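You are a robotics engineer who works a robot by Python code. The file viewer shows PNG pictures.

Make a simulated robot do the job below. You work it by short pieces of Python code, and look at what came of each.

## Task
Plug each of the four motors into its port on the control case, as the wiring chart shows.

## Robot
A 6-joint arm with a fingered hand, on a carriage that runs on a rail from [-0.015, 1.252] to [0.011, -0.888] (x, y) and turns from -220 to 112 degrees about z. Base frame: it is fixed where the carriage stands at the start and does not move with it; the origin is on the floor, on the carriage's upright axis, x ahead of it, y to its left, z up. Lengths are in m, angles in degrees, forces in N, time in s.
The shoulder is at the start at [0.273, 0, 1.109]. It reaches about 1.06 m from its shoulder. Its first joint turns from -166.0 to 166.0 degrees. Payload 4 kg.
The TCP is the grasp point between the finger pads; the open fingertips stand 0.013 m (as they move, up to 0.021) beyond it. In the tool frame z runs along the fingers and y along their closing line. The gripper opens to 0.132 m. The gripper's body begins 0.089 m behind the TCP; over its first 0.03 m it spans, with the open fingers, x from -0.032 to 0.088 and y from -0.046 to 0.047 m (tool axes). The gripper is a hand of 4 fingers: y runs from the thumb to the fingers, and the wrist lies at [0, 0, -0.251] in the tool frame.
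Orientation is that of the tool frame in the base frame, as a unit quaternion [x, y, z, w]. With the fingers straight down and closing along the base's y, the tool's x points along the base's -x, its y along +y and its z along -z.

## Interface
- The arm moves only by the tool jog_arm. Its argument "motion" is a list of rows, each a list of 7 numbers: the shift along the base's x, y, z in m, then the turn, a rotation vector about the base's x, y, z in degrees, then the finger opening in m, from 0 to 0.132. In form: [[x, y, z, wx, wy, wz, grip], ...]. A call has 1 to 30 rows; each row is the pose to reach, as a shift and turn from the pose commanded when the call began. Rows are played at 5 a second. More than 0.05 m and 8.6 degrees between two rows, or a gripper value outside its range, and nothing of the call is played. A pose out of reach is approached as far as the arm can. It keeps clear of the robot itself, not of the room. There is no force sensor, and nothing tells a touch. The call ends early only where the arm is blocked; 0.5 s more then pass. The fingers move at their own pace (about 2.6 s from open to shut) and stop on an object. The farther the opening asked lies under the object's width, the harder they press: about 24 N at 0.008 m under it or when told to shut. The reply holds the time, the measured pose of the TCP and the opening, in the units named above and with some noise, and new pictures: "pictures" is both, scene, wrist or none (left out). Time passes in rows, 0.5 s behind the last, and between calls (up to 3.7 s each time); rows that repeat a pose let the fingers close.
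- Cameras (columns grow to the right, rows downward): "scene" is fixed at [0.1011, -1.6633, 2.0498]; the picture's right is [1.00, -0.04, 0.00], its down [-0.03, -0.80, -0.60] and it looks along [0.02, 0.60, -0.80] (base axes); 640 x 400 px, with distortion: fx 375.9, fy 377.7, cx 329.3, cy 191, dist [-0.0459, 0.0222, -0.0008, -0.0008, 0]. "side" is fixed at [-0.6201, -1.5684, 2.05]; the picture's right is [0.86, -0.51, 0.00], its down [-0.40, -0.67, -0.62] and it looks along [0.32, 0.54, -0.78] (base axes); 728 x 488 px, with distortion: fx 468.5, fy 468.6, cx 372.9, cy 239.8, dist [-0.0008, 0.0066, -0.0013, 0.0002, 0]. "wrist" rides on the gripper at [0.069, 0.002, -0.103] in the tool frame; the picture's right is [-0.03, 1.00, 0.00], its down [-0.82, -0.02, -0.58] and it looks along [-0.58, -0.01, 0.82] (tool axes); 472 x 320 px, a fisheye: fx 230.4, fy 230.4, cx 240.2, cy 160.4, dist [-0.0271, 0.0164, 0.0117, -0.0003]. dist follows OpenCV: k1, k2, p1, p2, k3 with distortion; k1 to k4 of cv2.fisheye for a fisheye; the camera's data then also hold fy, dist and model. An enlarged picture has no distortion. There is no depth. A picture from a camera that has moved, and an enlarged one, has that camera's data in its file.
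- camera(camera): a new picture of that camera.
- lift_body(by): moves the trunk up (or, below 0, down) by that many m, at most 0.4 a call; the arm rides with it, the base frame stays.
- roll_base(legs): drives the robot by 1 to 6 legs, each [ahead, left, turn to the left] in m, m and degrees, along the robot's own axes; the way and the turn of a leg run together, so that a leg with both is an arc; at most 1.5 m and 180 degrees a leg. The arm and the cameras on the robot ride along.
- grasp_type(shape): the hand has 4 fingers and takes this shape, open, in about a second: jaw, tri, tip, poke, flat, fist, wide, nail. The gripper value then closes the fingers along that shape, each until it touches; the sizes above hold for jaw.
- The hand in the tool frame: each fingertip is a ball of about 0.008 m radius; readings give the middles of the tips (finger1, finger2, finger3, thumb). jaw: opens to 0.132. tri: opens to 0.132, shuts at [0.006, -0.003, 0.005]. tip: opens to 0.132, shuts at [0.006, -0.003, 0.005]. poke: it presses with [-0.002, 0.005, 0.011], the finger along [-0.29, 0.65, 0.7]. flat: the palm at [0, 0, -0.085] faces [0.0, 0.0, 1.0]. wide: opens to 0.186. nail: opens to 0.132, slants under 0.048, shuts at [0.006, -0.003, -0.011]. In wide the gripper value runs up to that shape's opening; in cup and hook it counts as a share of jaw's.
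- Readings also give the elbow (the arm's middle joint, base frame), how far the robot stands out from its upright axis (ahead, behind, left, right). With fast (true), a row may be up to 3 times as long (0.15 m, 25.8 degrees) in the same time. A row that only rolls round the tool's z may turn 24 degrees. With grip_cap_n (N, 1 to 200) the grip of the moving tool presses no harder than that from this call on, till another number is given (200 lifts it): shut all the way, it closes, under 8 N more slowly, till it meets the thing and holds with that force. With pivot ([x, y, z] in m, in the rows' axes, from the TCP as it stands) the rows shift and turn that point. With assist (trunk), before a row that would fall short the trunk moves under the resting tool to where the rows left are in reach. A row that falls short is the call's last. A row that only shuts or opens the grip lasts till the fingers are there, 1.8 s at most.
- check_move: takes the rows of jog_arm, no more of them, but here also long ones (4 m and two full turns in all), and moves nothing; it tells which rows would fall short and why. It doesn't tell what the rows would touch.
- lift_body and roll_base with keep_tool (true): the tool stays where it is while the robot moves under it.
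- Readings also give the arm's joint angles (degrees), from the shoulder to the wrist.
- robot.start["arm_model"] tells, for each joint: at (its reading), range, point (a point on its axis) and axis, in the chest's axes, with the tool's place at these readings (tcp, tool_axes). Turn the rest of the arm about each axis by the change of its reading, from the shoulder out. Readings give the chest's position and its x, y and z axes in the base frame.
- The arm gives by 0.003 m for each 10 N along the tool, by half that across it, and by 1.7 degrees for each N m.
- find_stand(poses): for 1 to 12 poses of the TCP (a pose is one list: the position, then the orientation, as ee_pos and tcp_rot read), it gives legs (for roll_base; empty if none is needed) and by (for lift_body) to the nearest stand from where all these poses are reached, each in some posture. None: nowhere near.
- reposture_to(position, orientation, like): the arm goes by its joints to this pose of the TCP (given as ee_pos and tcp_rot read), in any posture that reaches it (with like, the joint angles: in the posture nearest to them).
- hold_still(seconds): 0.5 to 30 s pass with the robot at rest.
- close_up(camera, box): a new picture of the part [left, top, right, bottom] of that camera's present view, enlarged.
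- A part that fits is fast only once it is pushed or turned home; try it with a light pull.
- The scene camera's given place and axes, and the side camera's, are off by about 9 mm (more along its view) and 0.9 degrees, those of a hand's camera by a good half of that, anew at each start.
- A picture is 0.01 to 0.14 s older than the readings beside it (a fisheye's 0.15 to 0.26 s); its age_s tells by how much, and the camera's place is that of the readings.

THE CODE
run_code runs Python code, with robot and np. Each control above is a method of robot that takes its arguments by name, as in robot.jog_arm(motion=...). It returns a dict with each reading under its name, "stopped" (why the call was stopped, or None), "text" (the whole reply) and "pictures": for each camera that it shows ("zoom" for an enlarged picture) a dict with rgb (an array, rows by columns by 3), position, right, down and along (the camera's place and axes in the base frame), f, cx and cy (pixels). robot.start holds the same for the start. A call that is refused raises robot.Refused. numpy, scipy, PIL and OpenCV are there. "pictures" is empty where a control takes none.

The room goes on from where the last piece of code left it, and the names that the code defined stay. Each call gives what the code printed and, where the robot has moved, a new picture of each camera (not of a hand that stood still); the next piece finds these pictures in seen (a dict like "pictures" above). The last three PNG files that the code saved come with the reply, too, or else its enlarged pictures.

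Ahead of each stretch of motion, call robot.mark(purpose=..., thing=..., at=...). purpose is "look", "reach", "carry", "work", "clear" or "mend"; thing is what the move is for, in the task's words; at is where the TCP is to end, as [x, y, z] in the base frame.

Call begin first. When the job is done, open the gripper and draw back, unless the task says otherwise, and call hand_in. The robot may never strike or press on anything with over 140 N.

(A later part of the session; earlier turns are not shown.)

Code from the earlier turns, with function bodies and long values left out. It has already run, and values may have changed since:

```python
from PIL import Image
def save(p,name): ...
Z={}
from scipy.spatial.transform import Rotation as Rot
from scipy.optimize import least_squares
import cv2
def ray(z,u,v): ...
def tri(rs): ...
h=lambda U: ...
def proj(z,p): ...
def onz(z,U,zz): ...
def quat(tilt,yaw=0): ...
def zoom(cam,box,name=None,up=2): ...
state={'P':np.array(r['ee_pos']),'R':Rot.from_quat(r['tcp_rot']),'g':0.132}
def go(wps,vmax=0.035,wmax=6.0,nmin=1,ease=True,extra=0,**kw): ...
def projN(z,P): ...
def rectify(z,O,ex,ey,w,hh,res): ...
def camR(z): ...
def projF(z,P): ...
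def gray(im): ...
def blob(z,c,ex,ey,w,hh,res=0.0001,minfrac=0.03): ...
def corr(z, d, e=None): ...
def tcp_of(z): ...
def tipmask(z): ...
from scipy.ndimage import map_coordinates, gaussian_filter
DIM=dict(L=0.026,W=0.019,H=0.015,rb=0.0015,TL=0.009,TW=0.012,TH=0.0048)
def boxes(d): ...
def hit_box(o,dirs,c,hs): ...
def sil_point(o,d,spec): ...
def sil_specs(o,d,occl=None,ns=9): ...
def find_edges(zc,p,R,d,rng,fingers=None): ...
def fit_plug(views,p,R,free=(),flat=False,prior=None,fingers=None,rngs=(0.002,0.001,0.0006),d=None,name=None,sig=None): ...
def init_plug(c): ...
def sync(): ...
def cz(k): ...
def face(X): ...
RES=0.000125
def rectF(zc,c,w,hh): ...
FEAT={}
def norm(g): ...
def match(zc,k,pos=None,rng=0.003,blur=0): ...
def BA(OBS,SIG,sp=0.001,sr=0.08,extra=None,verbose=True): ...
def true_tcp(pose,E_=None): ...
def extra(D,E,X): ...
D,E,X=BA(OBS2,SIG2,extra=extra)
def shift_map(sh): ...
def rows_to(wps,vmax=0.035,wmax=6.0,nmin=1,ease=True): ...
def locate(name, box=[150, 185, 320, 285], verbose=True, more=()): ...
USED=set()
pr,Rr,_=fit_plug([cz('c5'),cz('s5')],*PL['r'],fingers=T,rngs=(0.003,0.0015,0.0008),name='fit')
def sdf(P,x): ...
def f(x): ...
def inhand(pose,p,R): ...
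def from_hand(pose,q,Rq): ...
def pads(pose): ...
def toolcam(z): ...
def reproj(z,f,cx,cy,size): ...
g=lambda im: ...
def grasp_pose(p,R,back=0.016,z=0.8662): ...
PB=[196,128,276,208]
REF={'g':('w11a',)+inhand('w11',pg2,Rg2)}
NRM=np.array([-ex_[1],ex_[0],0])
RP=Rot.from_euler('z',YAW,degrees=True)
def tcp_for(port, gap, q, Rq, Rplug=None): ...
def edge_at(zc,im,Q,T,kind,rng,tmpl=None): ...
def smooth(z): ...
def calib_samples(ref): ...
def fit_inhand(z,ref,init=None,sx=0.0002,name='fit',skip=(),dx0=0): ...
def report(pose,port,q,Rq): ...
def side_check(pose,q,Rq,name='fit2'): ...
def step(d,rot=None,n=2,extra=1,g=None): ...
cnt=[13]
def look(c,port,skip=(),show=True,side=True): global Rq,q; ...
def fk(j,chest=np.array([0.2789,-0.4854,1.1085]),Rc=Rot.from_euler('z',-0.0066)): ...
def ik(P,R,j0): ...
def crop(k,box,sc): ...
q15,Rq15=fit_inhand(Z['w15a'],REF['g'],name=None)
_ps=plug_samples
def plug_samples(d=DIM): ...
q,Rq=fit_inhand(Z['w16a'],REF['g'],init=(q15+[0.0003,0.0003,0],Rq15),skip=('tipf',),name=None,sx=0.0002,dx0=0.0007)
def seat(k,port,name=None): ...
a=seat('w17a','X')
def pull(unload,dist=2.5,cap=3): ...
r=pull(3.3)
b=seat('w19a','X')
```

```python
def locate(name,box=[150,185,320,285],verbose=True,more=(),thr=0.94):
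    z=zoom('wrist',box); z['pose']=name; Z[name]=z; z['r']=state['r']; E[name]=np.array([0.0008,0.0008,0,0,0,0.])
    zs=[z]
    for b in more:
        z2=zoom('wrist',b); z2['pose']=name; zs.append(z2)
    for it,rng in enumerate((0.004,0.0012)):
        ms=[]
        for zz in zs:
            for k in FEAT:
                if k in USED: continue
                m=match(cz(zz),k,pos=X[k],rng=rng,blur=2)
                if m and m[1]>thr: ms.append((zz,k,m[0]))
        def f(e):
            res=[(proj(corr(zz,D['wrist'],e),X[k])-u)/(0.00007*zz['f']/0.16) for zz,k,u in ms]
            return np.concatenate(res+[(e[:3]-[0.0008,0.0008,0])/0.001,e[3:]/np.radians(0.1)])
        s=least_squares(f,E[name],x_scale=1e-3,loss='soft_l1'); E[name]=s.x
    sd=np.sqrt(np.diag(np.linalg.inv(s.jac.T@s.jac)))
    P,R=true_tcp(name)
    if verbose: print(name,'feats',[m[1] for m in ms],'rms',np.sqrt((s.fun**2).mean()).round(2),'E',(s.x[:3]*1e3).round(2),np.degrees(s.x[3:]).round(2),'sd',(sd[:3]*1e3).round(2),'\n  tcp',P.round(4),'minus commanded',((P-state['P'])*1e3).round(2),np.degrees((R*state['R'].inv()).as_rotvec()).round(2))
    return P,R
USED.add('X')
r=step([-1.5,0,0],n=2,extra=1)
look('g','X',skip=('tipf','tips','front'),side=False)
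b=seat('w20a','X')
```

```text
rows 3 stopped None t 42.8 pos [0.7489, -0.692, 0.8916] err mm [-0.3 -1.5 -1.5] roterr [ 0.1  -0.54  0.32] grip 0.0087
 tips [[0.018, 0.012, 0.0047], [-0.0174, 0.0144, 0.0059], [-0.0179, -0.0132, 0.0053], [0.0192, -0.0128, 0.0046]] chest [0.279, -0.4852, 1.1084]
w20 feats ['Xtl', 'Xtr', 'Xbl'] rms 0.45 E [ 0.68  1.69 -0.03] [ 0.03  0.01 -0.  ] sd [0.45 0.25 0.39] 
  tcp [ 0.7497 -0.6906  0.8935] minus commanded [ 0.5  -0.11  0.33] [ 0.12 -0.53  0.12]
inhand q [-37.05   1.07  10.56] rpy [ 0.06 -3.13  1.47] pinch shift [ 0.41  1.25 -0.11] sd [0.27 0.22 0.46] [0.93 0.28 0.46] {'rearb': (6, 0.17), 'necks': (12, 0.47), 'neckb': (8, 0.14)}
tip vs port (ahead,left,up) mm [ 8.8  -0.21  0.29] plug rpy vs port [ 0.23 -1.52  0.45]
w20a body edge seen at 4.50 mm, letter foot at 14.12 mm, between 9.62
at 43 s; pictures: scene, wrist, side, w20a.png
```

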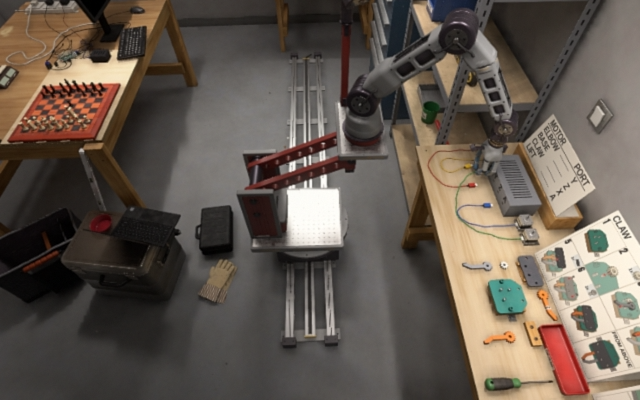

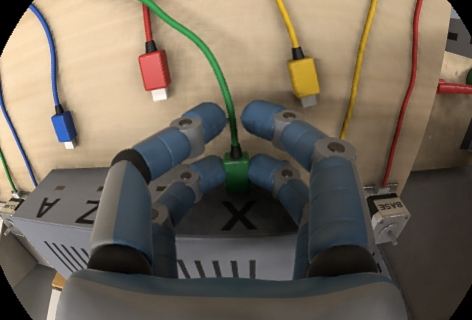

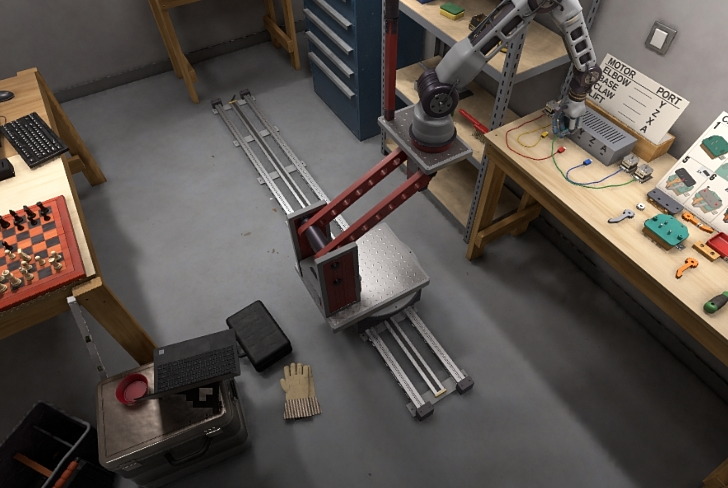

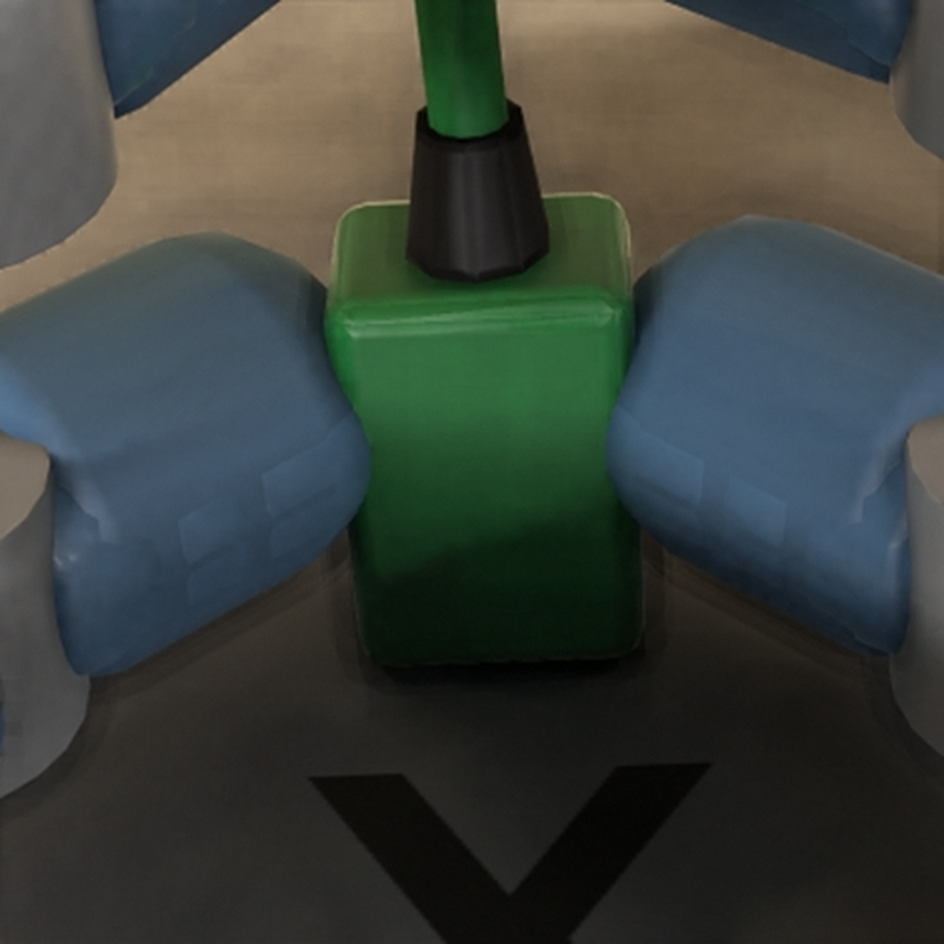

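```python
zoom('scene',[440,160,500,215],'c20')
zoom('side',[520,125,600,180],'s20')
z=zoom('wrist',[90,0,250,130],'w20b'); z['pose']='w20'
pr,Rr,_=fit_plug([cz('c20'),cz('s20'),cz('w20b')],pr,Rr,flat=True,rngs=(0.004,0.002,0.001,0.0006))
for k in ['c20','s20','w20b']:
    z=Z[k]; im=z['rgb'].astype(float); m=(im[...,1]>im[...,0]*1.35+8)&(im[...,1]>im[...,2]*1.15)
    Z[k]['green']=cv2.distanceTransform(m.astype(np.uint8),cv2.DIST_L2,3)
# space carving of the green lead
g=np.stack(np.meshgrid(np.arange(0.62,0.76,0.001),np.arange(-0.86,-0.67,0.001),np.arange(0.848,0.89,0.001),indexing='ij'),-1).reshape(-1,3)
ok=np.ones(len(g),bool)
for k in ['c20','s20']:
    u=projN(cz(k),g); ok&=map_coordinates(Z[k]['green'],[u[:,1],u[:,0]],order=1)>1.5
gg=g[ok]
for y in np.arange(-0.69,-0.86,-0.01):
    s=gg[np.abs(gg[:,1]-y)<0.0011]
    if len(s): print(round(y,3),s.mean(0).round(3),s.std(0).round(3))
```

```text
fit p [ 0.7192 -0.743   0.8542] rpy [ 0.   -0.04  3.3 ] n [60, 55, 63] rms 0.79 sd mm [0.04 0.04 0.06] deg [0.11 0.12 0.19] {}
-0.69 [ 0.725 -0.69   0.87 ] [0.003 0.001 0.003]
-0.7 [ 0.708 -0.7    0.875] [0.005 0.001 0.005]
-0.71 [ 0.69  -0.71   0.869] [0.001 0.001 0.003]
-0.72 [ 0.68  -0.72   0.866] [0.001 0.001 0.003]
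-0.73 [ 0.671 -0.73   0.863] [0.001 0.001 0.003]
-0.74 [ 0.661 -0.74   0.861] [0.001 0.001 0.003]
-0.75 [ 0.653 -0.75   0.859] [0.001 0.001 0.003]
-0.76 [ 0.648 -0.76   0.857] [0.001 0.001 0.003]
-0.77 [ 0.643 -0.77   0.856] [0.001 0.001 0.002]
-0.78 [ 0.638 -0.78   0.854] [0.001 0.001 0.002]
-0.79 [ 0.634 -0.79   0.853] [0.001 0.001 0.002]
-0.8 [ 0.63  -0.8    0.853] [0.001 0.001 0.002]
-0.81 [ 0.627 -0.81   0.852] [0.001 0.001 0.002]
-0.82 [ 0.626 -0.82   0.852] [0.001 0.001 0.002]
-0.83 [ 0.623 -0.83   0.852] [0.001 0.001 0.002]
-0.84 [ 0.621 -0.84   0.85 ] [0.001 0.001 0.002]
at 43 s; pictures: c20.png, s20.png, w20b.png
```

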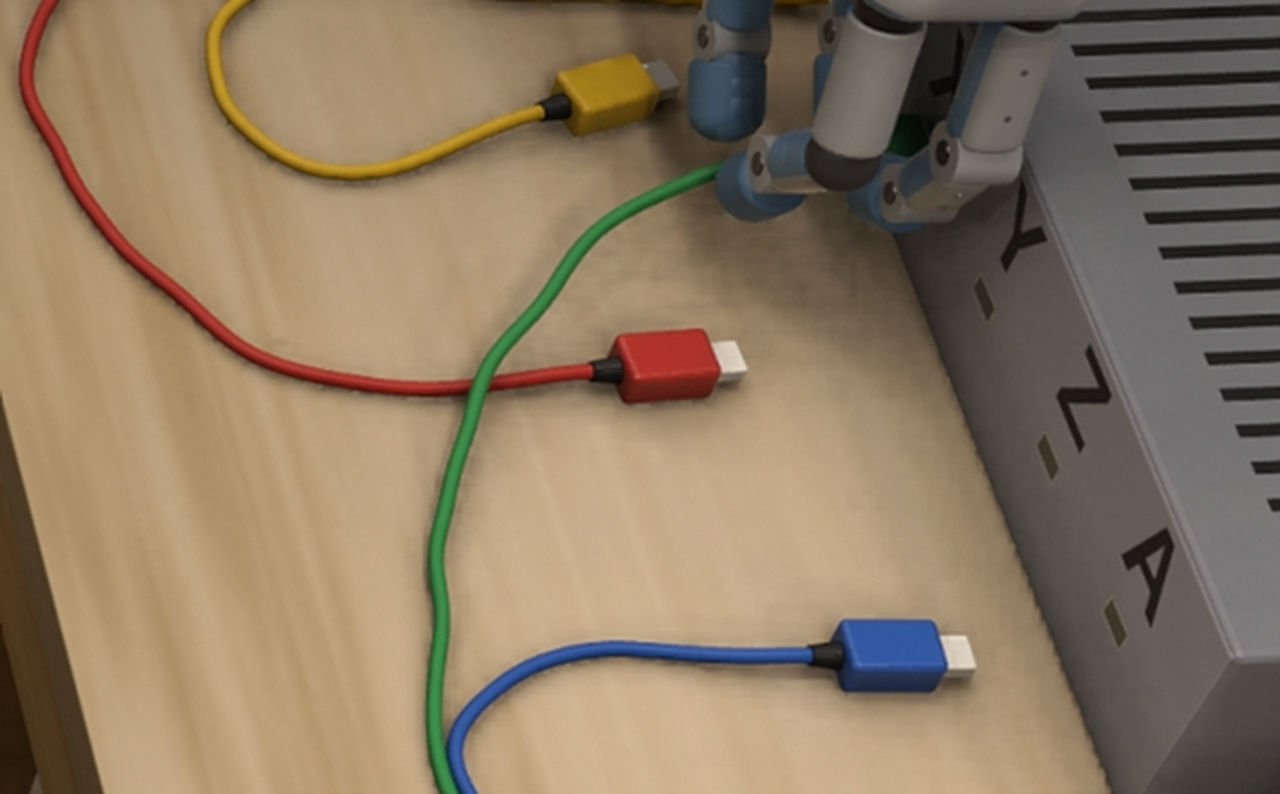

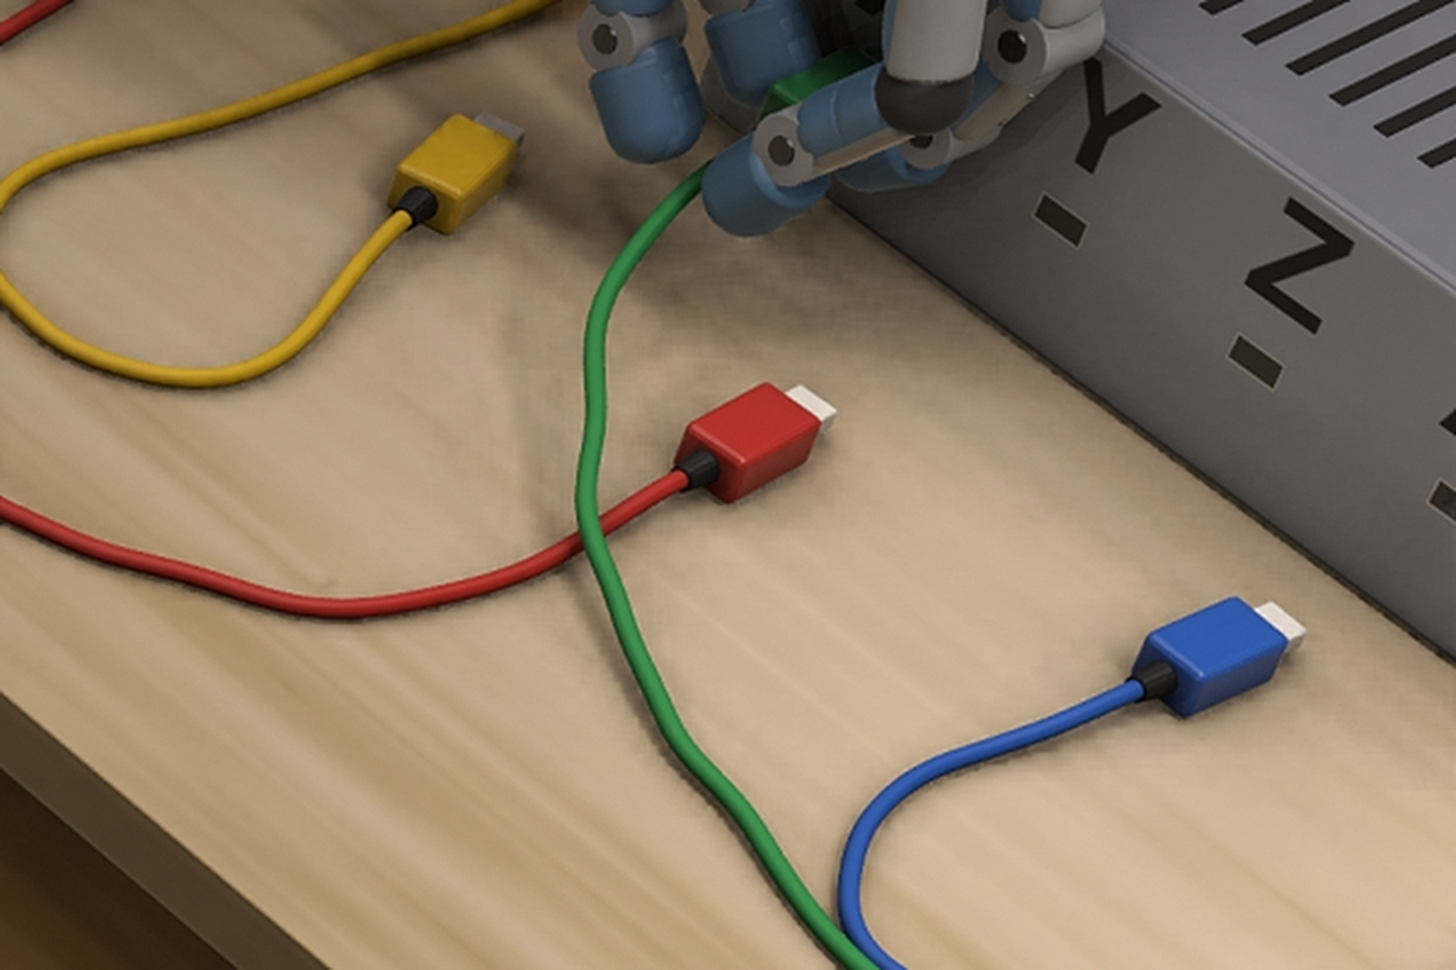

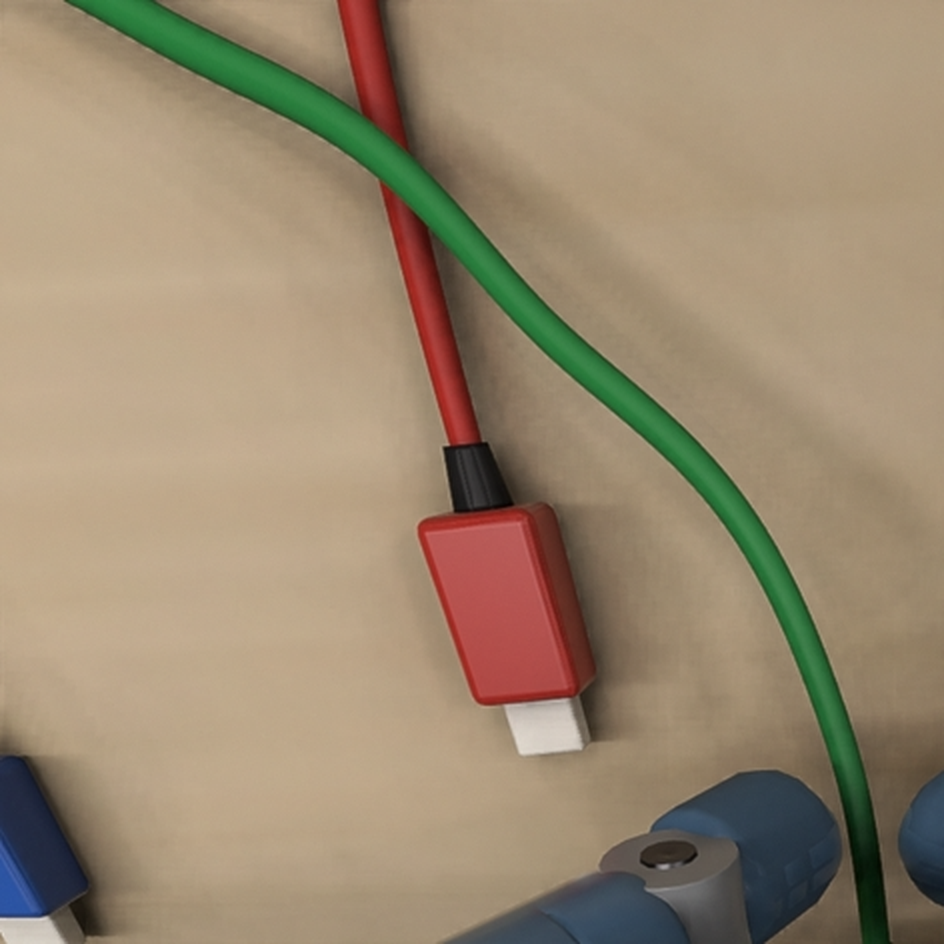

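```python
robot.mark(purpose='clear',thing='plug of the CLAW motor',at=(state['P']+[-0.006,0,0.022]).tolist())
r=go([(state['P']+NRM*0.001,state['R'],0.026)],nmin=1,extra=1,grip_cap_n=200)
G,RG=grasp_pose(pr,Rr,z=0.8657); print(G)
fw=Rr.apply([1,0,0]); fw[2]=0
robot.mark(purpose='reach',thing='plug of the BASE motor',at=G.tolist())
P0_=state['P'].copy()
r=go([(P0_+[-0.004,0,0.012],state['R'],0.026),(P0_+[-0.010,-0.008,0.025],quat(-1,0.5),0.026),(np.array([0.731,-0.732,0.913]),quat(0,2.5),0.026),(G+fw*0.040+[0,0,0.021],RG,0.026)],vmax=0.016,extra=1)
P,R=locate('w21',box=[185,175,290,275])
zoom('side',[530,120,600,170],'s21')
z=zoom('wrist',[275,120,385,260],'w21b'); z['pose']='w21'
```

```text
rows 2 stopped None t 44.1 pos [0.7488, -0.6932, 0.8897] err mm [-1.4 -2.7 -3.4] roterr [ 0.22 -0.19  0.2 ] grip 0.0264
 tips [[0.018, 0.0204, 0.0048], [-0.0185, 0.0152, 0.0025], [-0.018, -0.0131, 0.002], [0.0184, -0.021, 0.0054]] chest [0.279, -0.4853, 1.1084]
[ 0.6822938  -0.74549648  0.8657    ]
rows 10 stopped None t 46.4 pos [0.7205, -0.7455, 0.8863] err mm [-1.7 -2.3 -0.4] roterr [-0.23 -0.12  0.13] grip 0.0265
 tips [[0.018, 0.0204, 0.0048], [-0.0192, 0.0206, 0.0056], [-0.0183, -0.0206, 0.0056], [0.0184, -0.021, 0.0054]] chest [0.2789, -0.4854, 1.1085]
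w21 feats ['Y', 'Ytl', 'Ytr', 'Ybl', 'Ybr'] rms 0.9 E [ 1.34  1.84 -0.18] [-0.1  -0.01  0.02] sd [0.46 0.32 0.3 ] 
  tcp [ 0.7218 -0.7424  0.8871] minus commanded [-0.46  0.79  0.45] [-0.07 -0.19  0.09]
at 46 s; pictures: scene, wrist, side, s21.png, w21b.png
```

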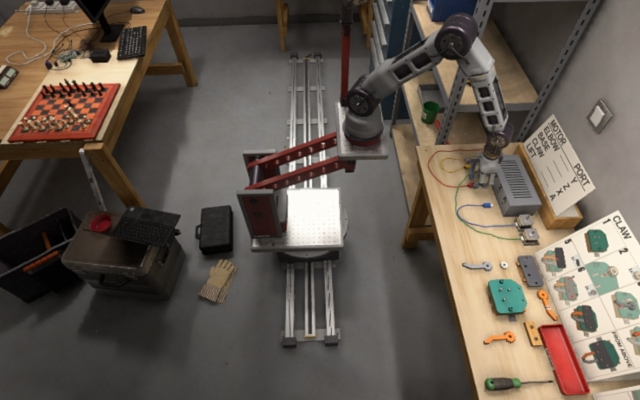

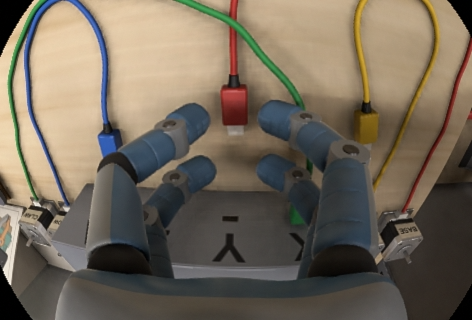

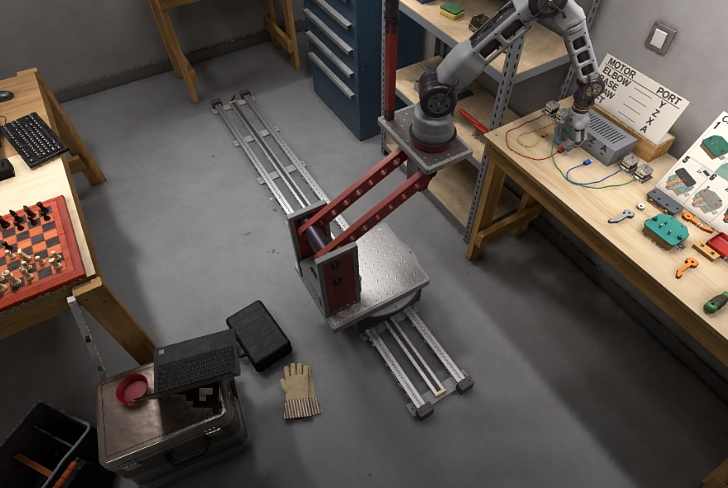

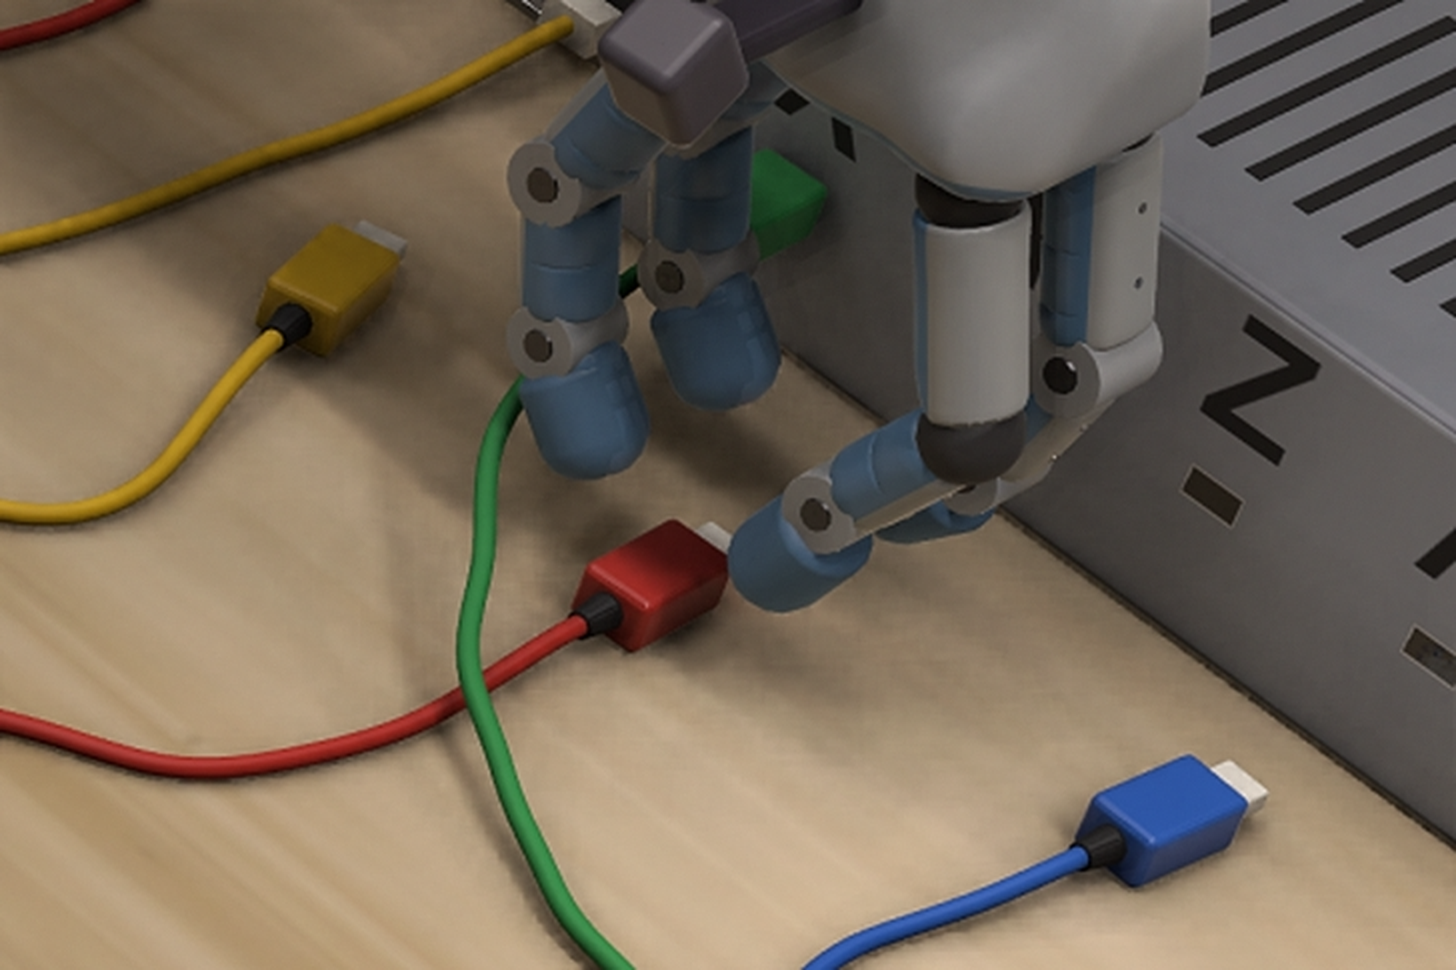

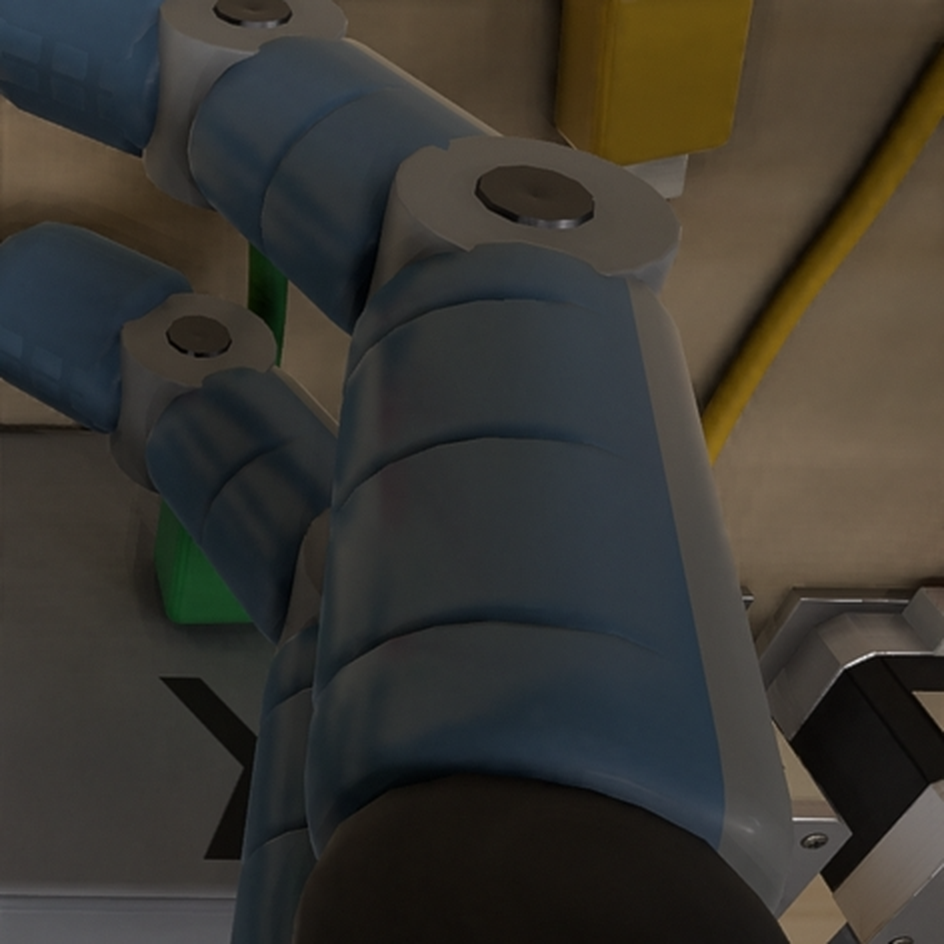

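```python
z=zoom('wrist',[196,55,276,145],'w21a'); z['pose']='w21'
pr2,Rr2,_=fit_plug([cz('w21a')],pr,Rr,flat=True,rngs=(0.002,0.001,0.0005),prior=lambda p,R:np.array([(p[2]-0.85435)/0.00002])); print(pr)
state['P'],state['R']=P,R
G,RG=grasp_pose(pr,Rr,z=0.8657)
r=go([(G+fw*0.038+[0,0,0.007],RG,0.026),(G+fw*0.028+[0,0,0.003],RG,0.026),(G+fw*0.008+[0,0,0.002],RG,0.026),(G+fw*-0.0005+[0,0,0.0002],RG,0.026)],vmax=0.009,extra=1)
P,R=locate('w22',box=[130,170,330,285])
z=zoom('wrist',PB,'w22a'); z['pose']='w22'
pr2,Rr2,_=fit_plug([cz('w22a')],pr,Rr,flat=True,rngs=(0.003,0.0015,0.0005),prior=lambda p,R:np.array([(p[2]-0.85435)/0.00002]))
print(inhand('w22',pr2,Rr2)[0],(R*quat(0).inv()).as_euler('xyz',degrees=True))
zoom('side',[525,120,595,170],'s22')
```

```text
fit p [ 0.7193 -0.7424  0.8544] rpy [ 0.08 -0.07  3.19] n [66] rms 1.62 sd mm [0.03 0.04 0.02] deg [0.15 0.13 0.13] {}
[ 0.7192092 -0.7429642  0.8541823]
rows 11 stopped None t 48.7 pos [0.6806, -0.7484, 0.8663] err mm [-1.2 -2.9  0.4] roterr [-0.11 -0.12  0.13] grip 0.0265
 tips [[0.018, 0.0204, 0.0048], [-0.0192, 0.0206, 0.0056], [-0.0183, -0.0206, 0.0056], [0.0184, -0.021, 0.0054]] chest [0.2789, -0.4854, 1.1084]
w22 feats ['Y'] rms 0.22 E [ 0.73  0.22 -0.15] [-0.01  0.01 -0.02] sd [0.9  0.35 0.56] 
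  tcp [ 0.6813 -0.747   0.8659] minus commanded [-0.51 -1.48 -0.01] [-0.02 -0.2   0.03]
fit p [ 0.7188 -0.7428  0.8544] rpy [ 0.11 -0.11  3.28] n [62] rms 2.41 sd mm [0.03 0.04 0.02] deg [0.16 0.14 0.11] {}
[-0.03768114  0.00201226  0.01165942] [-0.03196696 -0.19795823  3.33016571]
at 49 s; pictures: scene, wrist, side, w21a.png, w22a.png, s22.png
```

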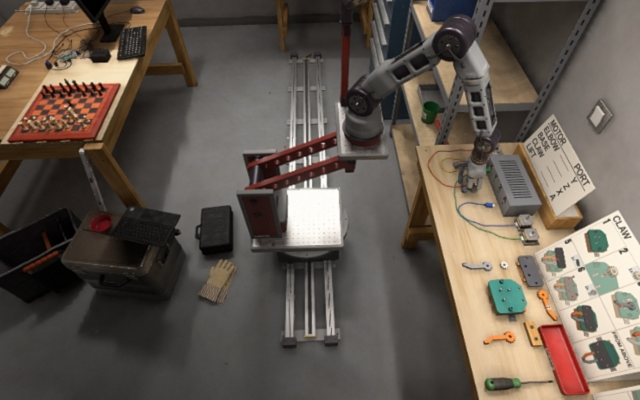

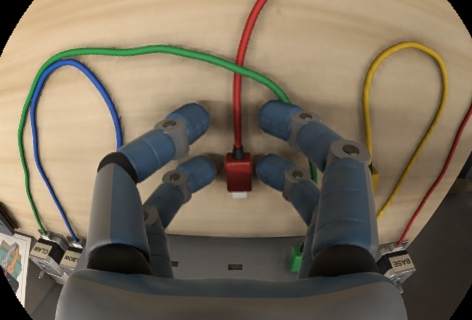

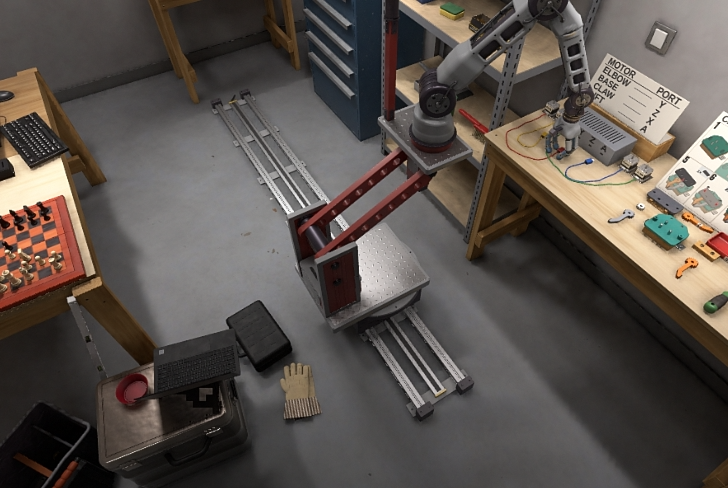

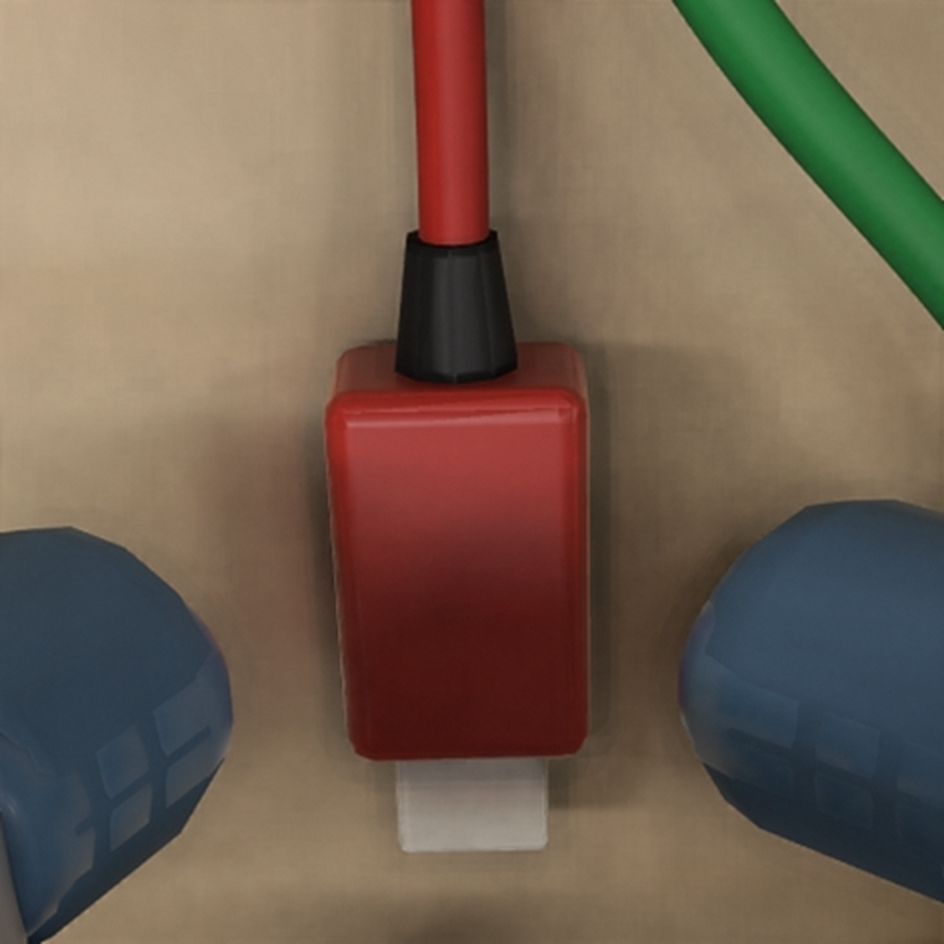

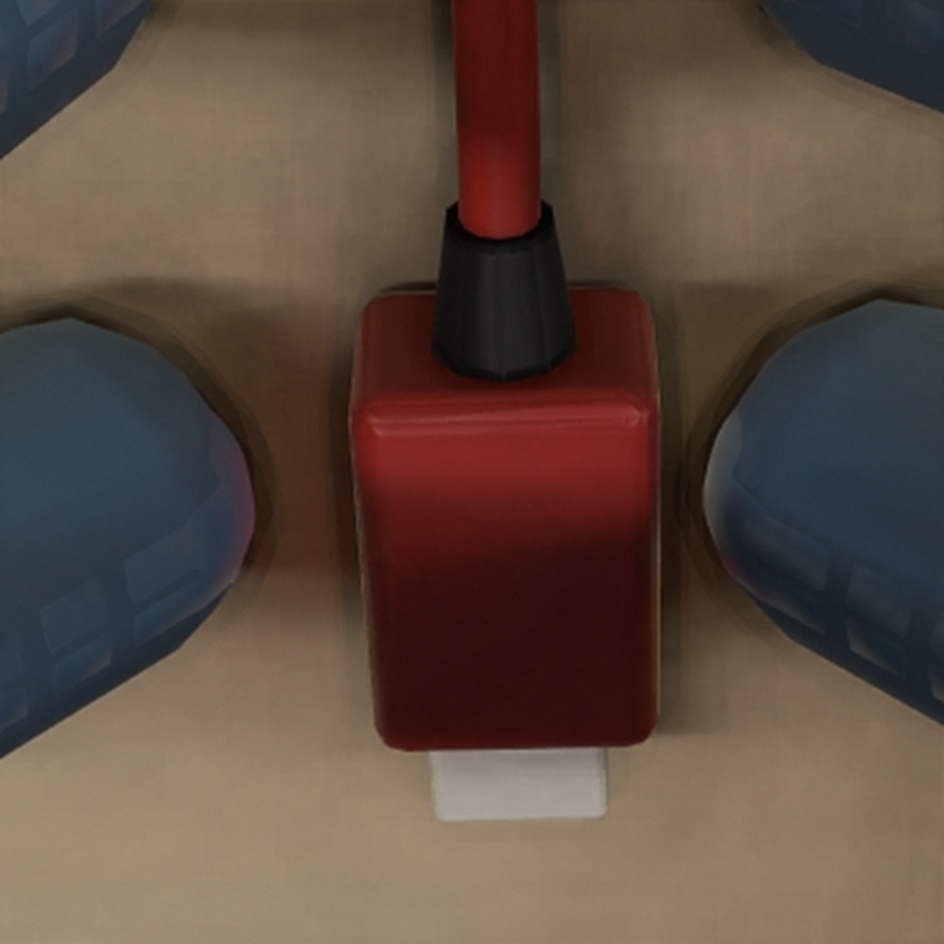

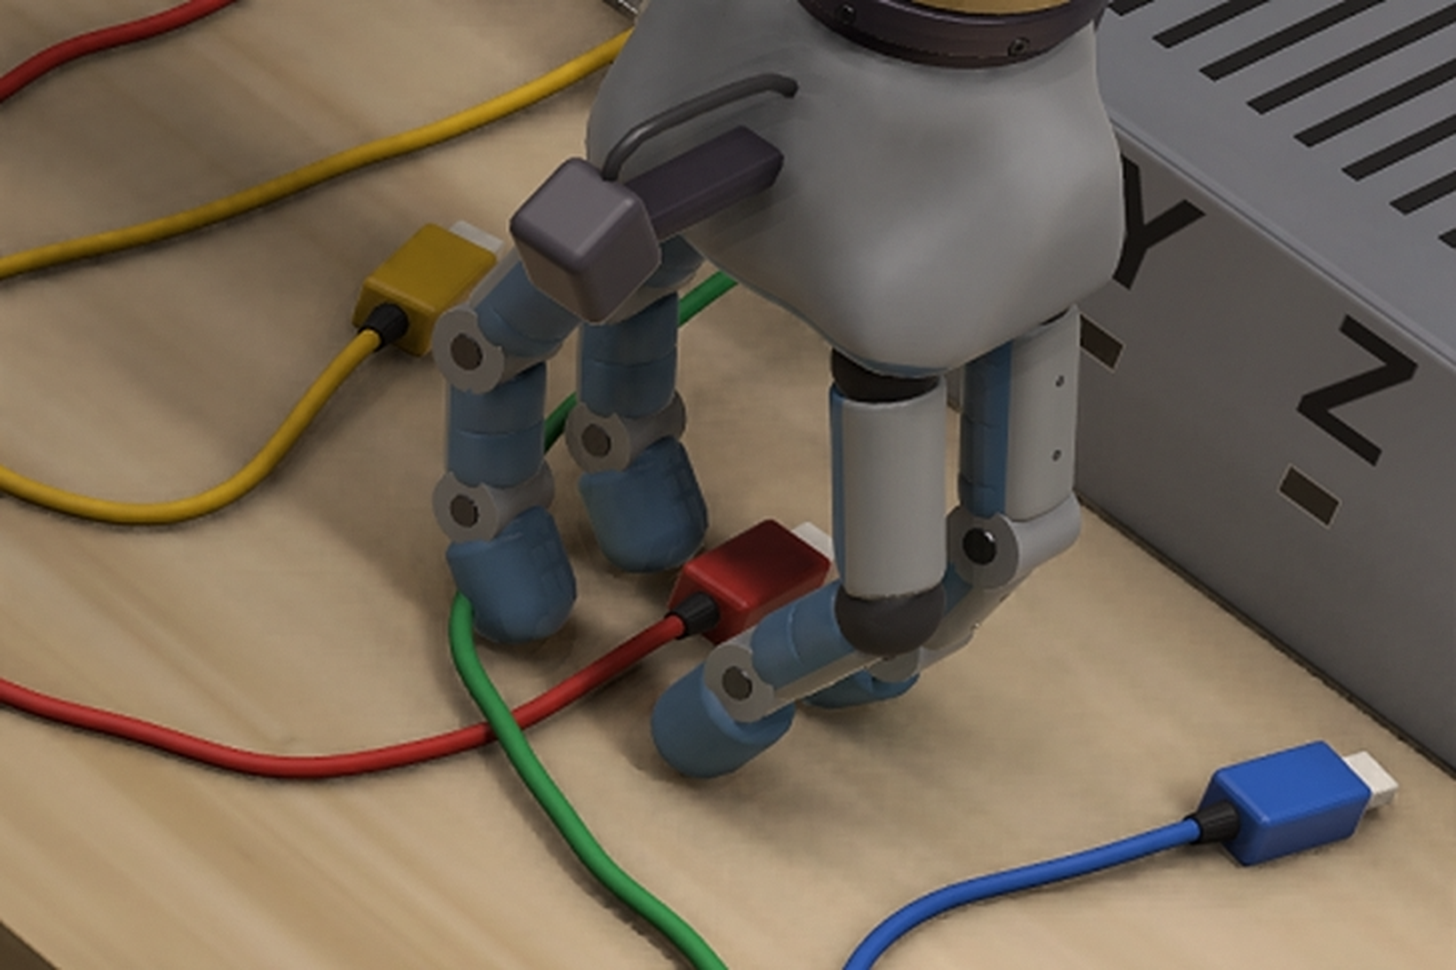

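```python
REF['r']=('w22a',)+inhand('w22',pr2,Rr2)
state['P'],state['R']=P,R
r=go([(state['P']+[0,0.0012,0.0001],state['R'],0.008)],nmin=1,extra=2)
q=np.array([REF['r'][1][0]+0.0002,0.0005,REF['r'][1][2]]); Rq=quat(0).inv()*Rot.from_euler('xyz',[0,-2.4,0.6],degrees=True)
S,RS=tcp_for('Z',0.006,q,Rq); print(S)
robot.mark(purpose='carry',thing='plug of the BASE motor to port Z',at=S.tolist())
r=go([(state['P']+[0.002,-0.001,0.007],state['R'],0.008),(np.array([0.700,-0.772,0.884]),quat(-1,1.5),0.008),(S+[-0.018,0.002,-0.001],RS,0.008),(S+[-0.006,0,0],RS,0.008),(S,RS,0.008)],vmax=0.011,extra=1)
cnt[0]=22
look('r','Z')
zoom('scene',[425,135,515,215],'c23')
```

```text
rows 3 stopped None t 49.8 pos [0.6794, -0.7468, 0.8647] err mm [-1.9 -1.  -1.3] roterr [-0.21  0.08  0.11] grip 0.01
 tips [[0.0187, 0.0038, 0.0022], [-0.0174, 0.0144, 0.0045], [-0.0178, -0.0141, 0.0046], [0.0189, -0.0071, 0.0033]] chest [0.2789, -0.4854, 1.1084]
[ 0.73608606 -0.80026853  0.89504655]
rows 14 stopped None t 53.0 pos [0.7367, -0.8012, 0.8935] err mm [ 0.6 -0.9 -1.5] roterr [0.03 0.24 0.13] grip 0.0087
 tips [[0.0182, 0.0126, 0.005], [-0.0181, 0.0144, 0.0057], [-0.0184, -0.0134, 0.0056], [0.0189, -0.0121, 0.0053]] chest [0.2789, -0.4854, 1.1085]
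w23 feats ['Ztl', 'Ztr', 'Zbl', 'Zbr'] rms 0.53 E [1.66 1.16 0.07] [ 0.  0. -0.] sd [0.51 0.26 0.39] 
  tcp [ 0.737  -0.7995  0.8945] minus commanded [ 0.89  0.74 -0.55] [0.12 0.33 0.02]
inhand q [-38.44   0.21  11.69] rpy [ 0.18 -2.75 -0.37] pinch shift [-0.63 -1.71  0.86] sd [0.13 0.02 0.14] [0.37 0.12 0.06] {'tipf': (9, 0.18), 'tips': (10, 0.66), 'front': (9, 0.18), 'rearb': (6, 0.31), 'necks': (12, 0.13), 'neckb': (8, 0.15)}
tip vs port (ahead,left,up) mm [-4.22  0.33 -0.83] plug rpy vs port [ 0.26 -0.02 -0.94]
side camera: shift along the hand camera ray, mm [(0, -0.18), (0, -0.18), (0, -0.18), (0, -0.15), (0, -0.15), (1, -0.17), (1, 0.4), (1, 0.66), (1, 0.5)]
at 53 s; pictures: scene, wrist, side, w23a.png, c23.png
```

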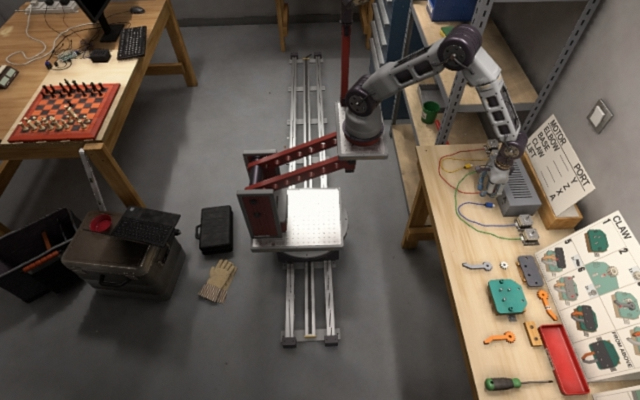

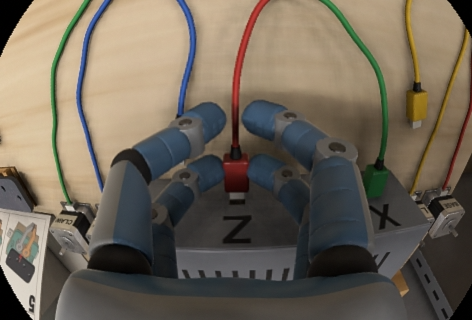

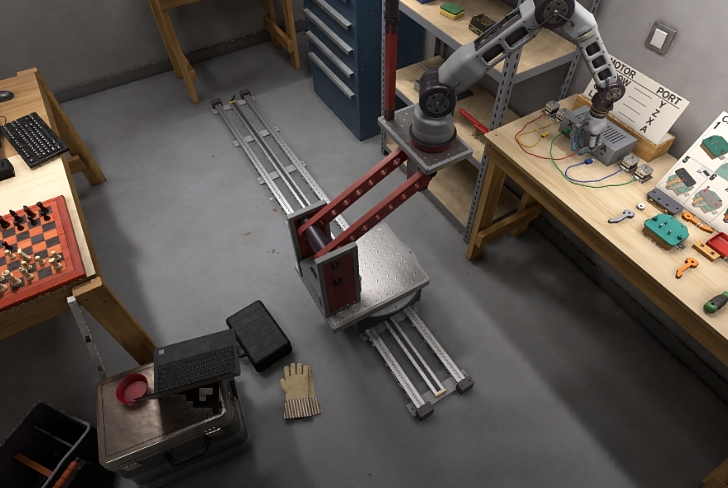

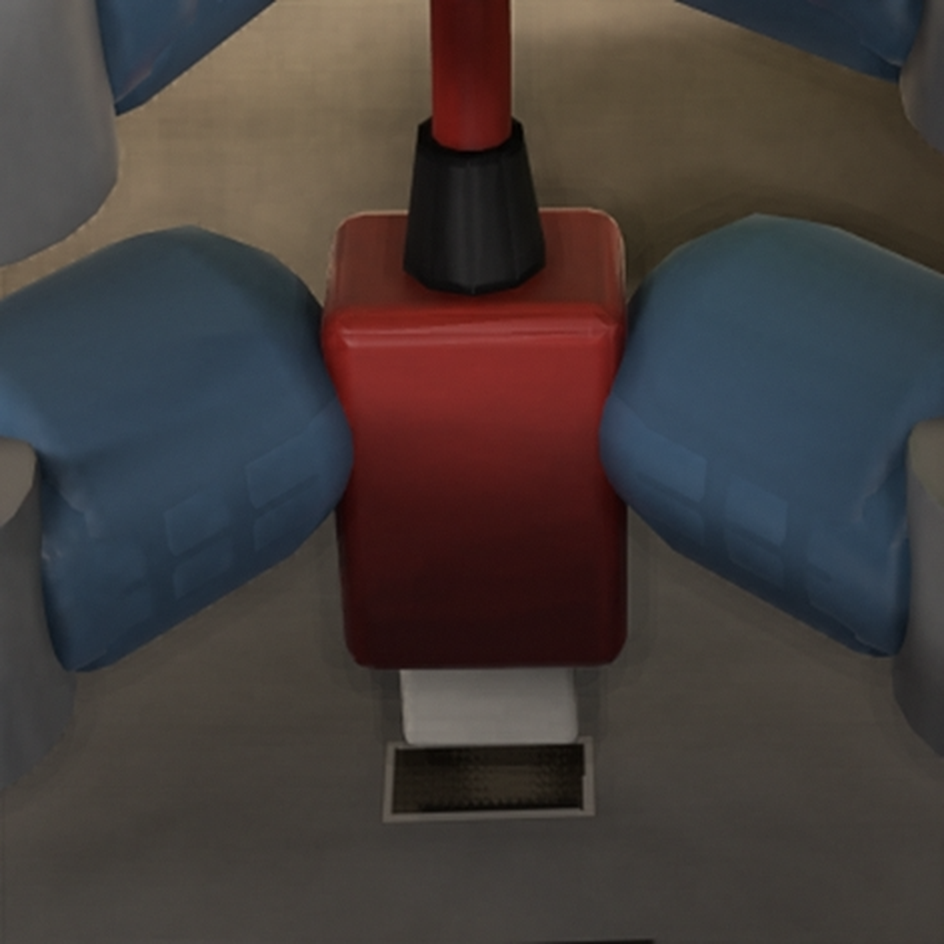

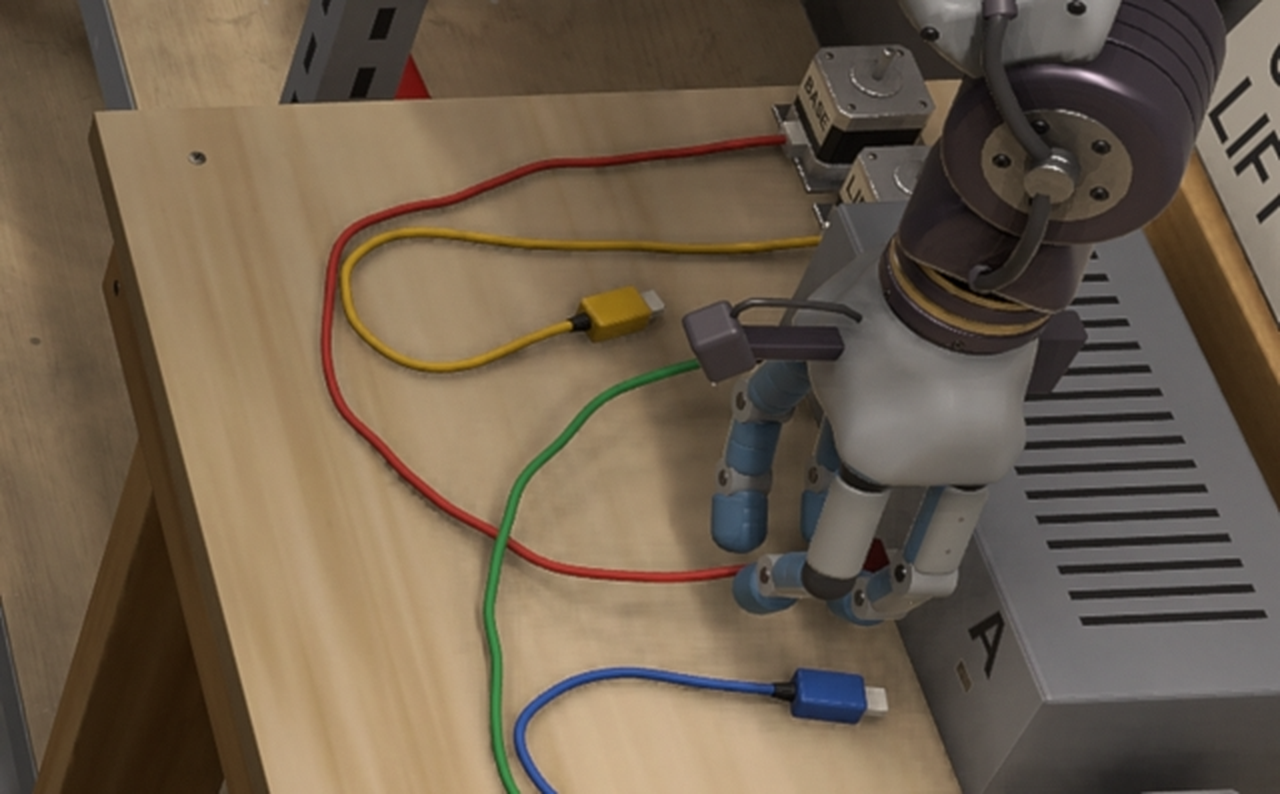

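```python
def port_centre(k,port):
    im=rectF(cz(k),X[port],0.02,0.014); g=gaussian_filter(gray(im),1)
    n0,n1=g.shape; row=g[n0//2-15:n0//2+5].mean(0); col=g[:,n1//2-30:n1//2+30].mean(1)
    yy=(np.arange(n1)*RES-0.01)*1e3; zz=(0.007-np.arange(n0)*RES)*1e3
    def pk(a,x,lo,hi):
        w=np.where((x>lo)&(x<hi))[0]; i=w[np.argmax(a[w])]; return x[i]+(x[1]-x[0])*0.5*(a[i-1]-a[i+1])/(a[i-1]-2*a[i]+a[i+1])
    l,r_,t=pk(row,yy,-7.5,-5.3),pk(row,yy,5.3,7.5),pk(col,zz,2.4,4.4)
    print('rim left/right/top',round(l,2),round(r_,2),round(t,2),'centre left %.2f'%(-(l+r_)/2))
port_centre('w12a','X'); port_centre('w23a','Z')
state['P'],state['R']=true_tcp('w23')
T,RT=tcp_for('Z',0.0012,q,Rq,RP*Rot.from_euler('xyz',[0.25,0,-0.2],degrees=True)); T+=[0,-0.0001,-0.0001]
robot.mark(purpose='work',thing='plug of the BASE motor into port Z',at=(T+NRM*0.0105).tolist())
r=go([(T,RT,0.008)],nmin=3,extra=1)
look('r','Z')
```

```text
rim left/right/top -6.43 6.5 3.31 centre left -0.04
rim left/right/top -6.43 6.47 3.38 centre left -0.02
rows 4 stopped None t 54.3 pos [0.7372, -0.8016, 0.8934] err mm [-2.8 -1.1 -1.9] roterr [ 0.04 -0.   -0.18] grip 0.0087
 tips [[0.0182, 0.0126, 0.005], [-0.0181, 0.0144, 0.0057], [-0.0184, -0.0134, 0.0056], [0.0189, -0.0121, 0.0053]] chest [0.2789, -0.4854, 1.1085]
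w24 feats ['Ztl', 'Ztr', 'Zbl', 'Zbr'] rms 0.58 E [ 1.25  0.35 -0.28] [-0.    0.01 -0.01] sd [0.48 0.25 0.37] 
  tcp [ 0.7386 -0.8007  0.8947] minus commanded [-1.41 -0.19 -0.59] [ 0.03 -0.03 -0.23]
inhand q [-38.33   0.64  11.41] rpy [-0.38 -2.64 -0.22] pinch shift [-0.52 -1.29  0.55] sd [0.13 0.03 0.14] [0.33 0.12 0.08] {'tipf': (9, 0.14), 'tips': (9, 1.02), 'front': (9, 0.17), 'rearb': (6, 0.3), 'necks': (12, 0.17), 'neckb': (8, 0.1)}
tip vs port (ahead,left,up) mm [-2.7  -0.01 -0.4 ] plug rpy vs port [-0.27  0.08 -0.29]
side camera: shift along the hand camera ray, mm [(0, 0.35), (0, 0.4), (0, 0.48), (0, 0.61), (0, 0.39), (1, -0.07), (1, 0.45), (1, 0.63), (1, 0.5)]
at 54 s; pictures: scene, wrist, side, w24a.png
```

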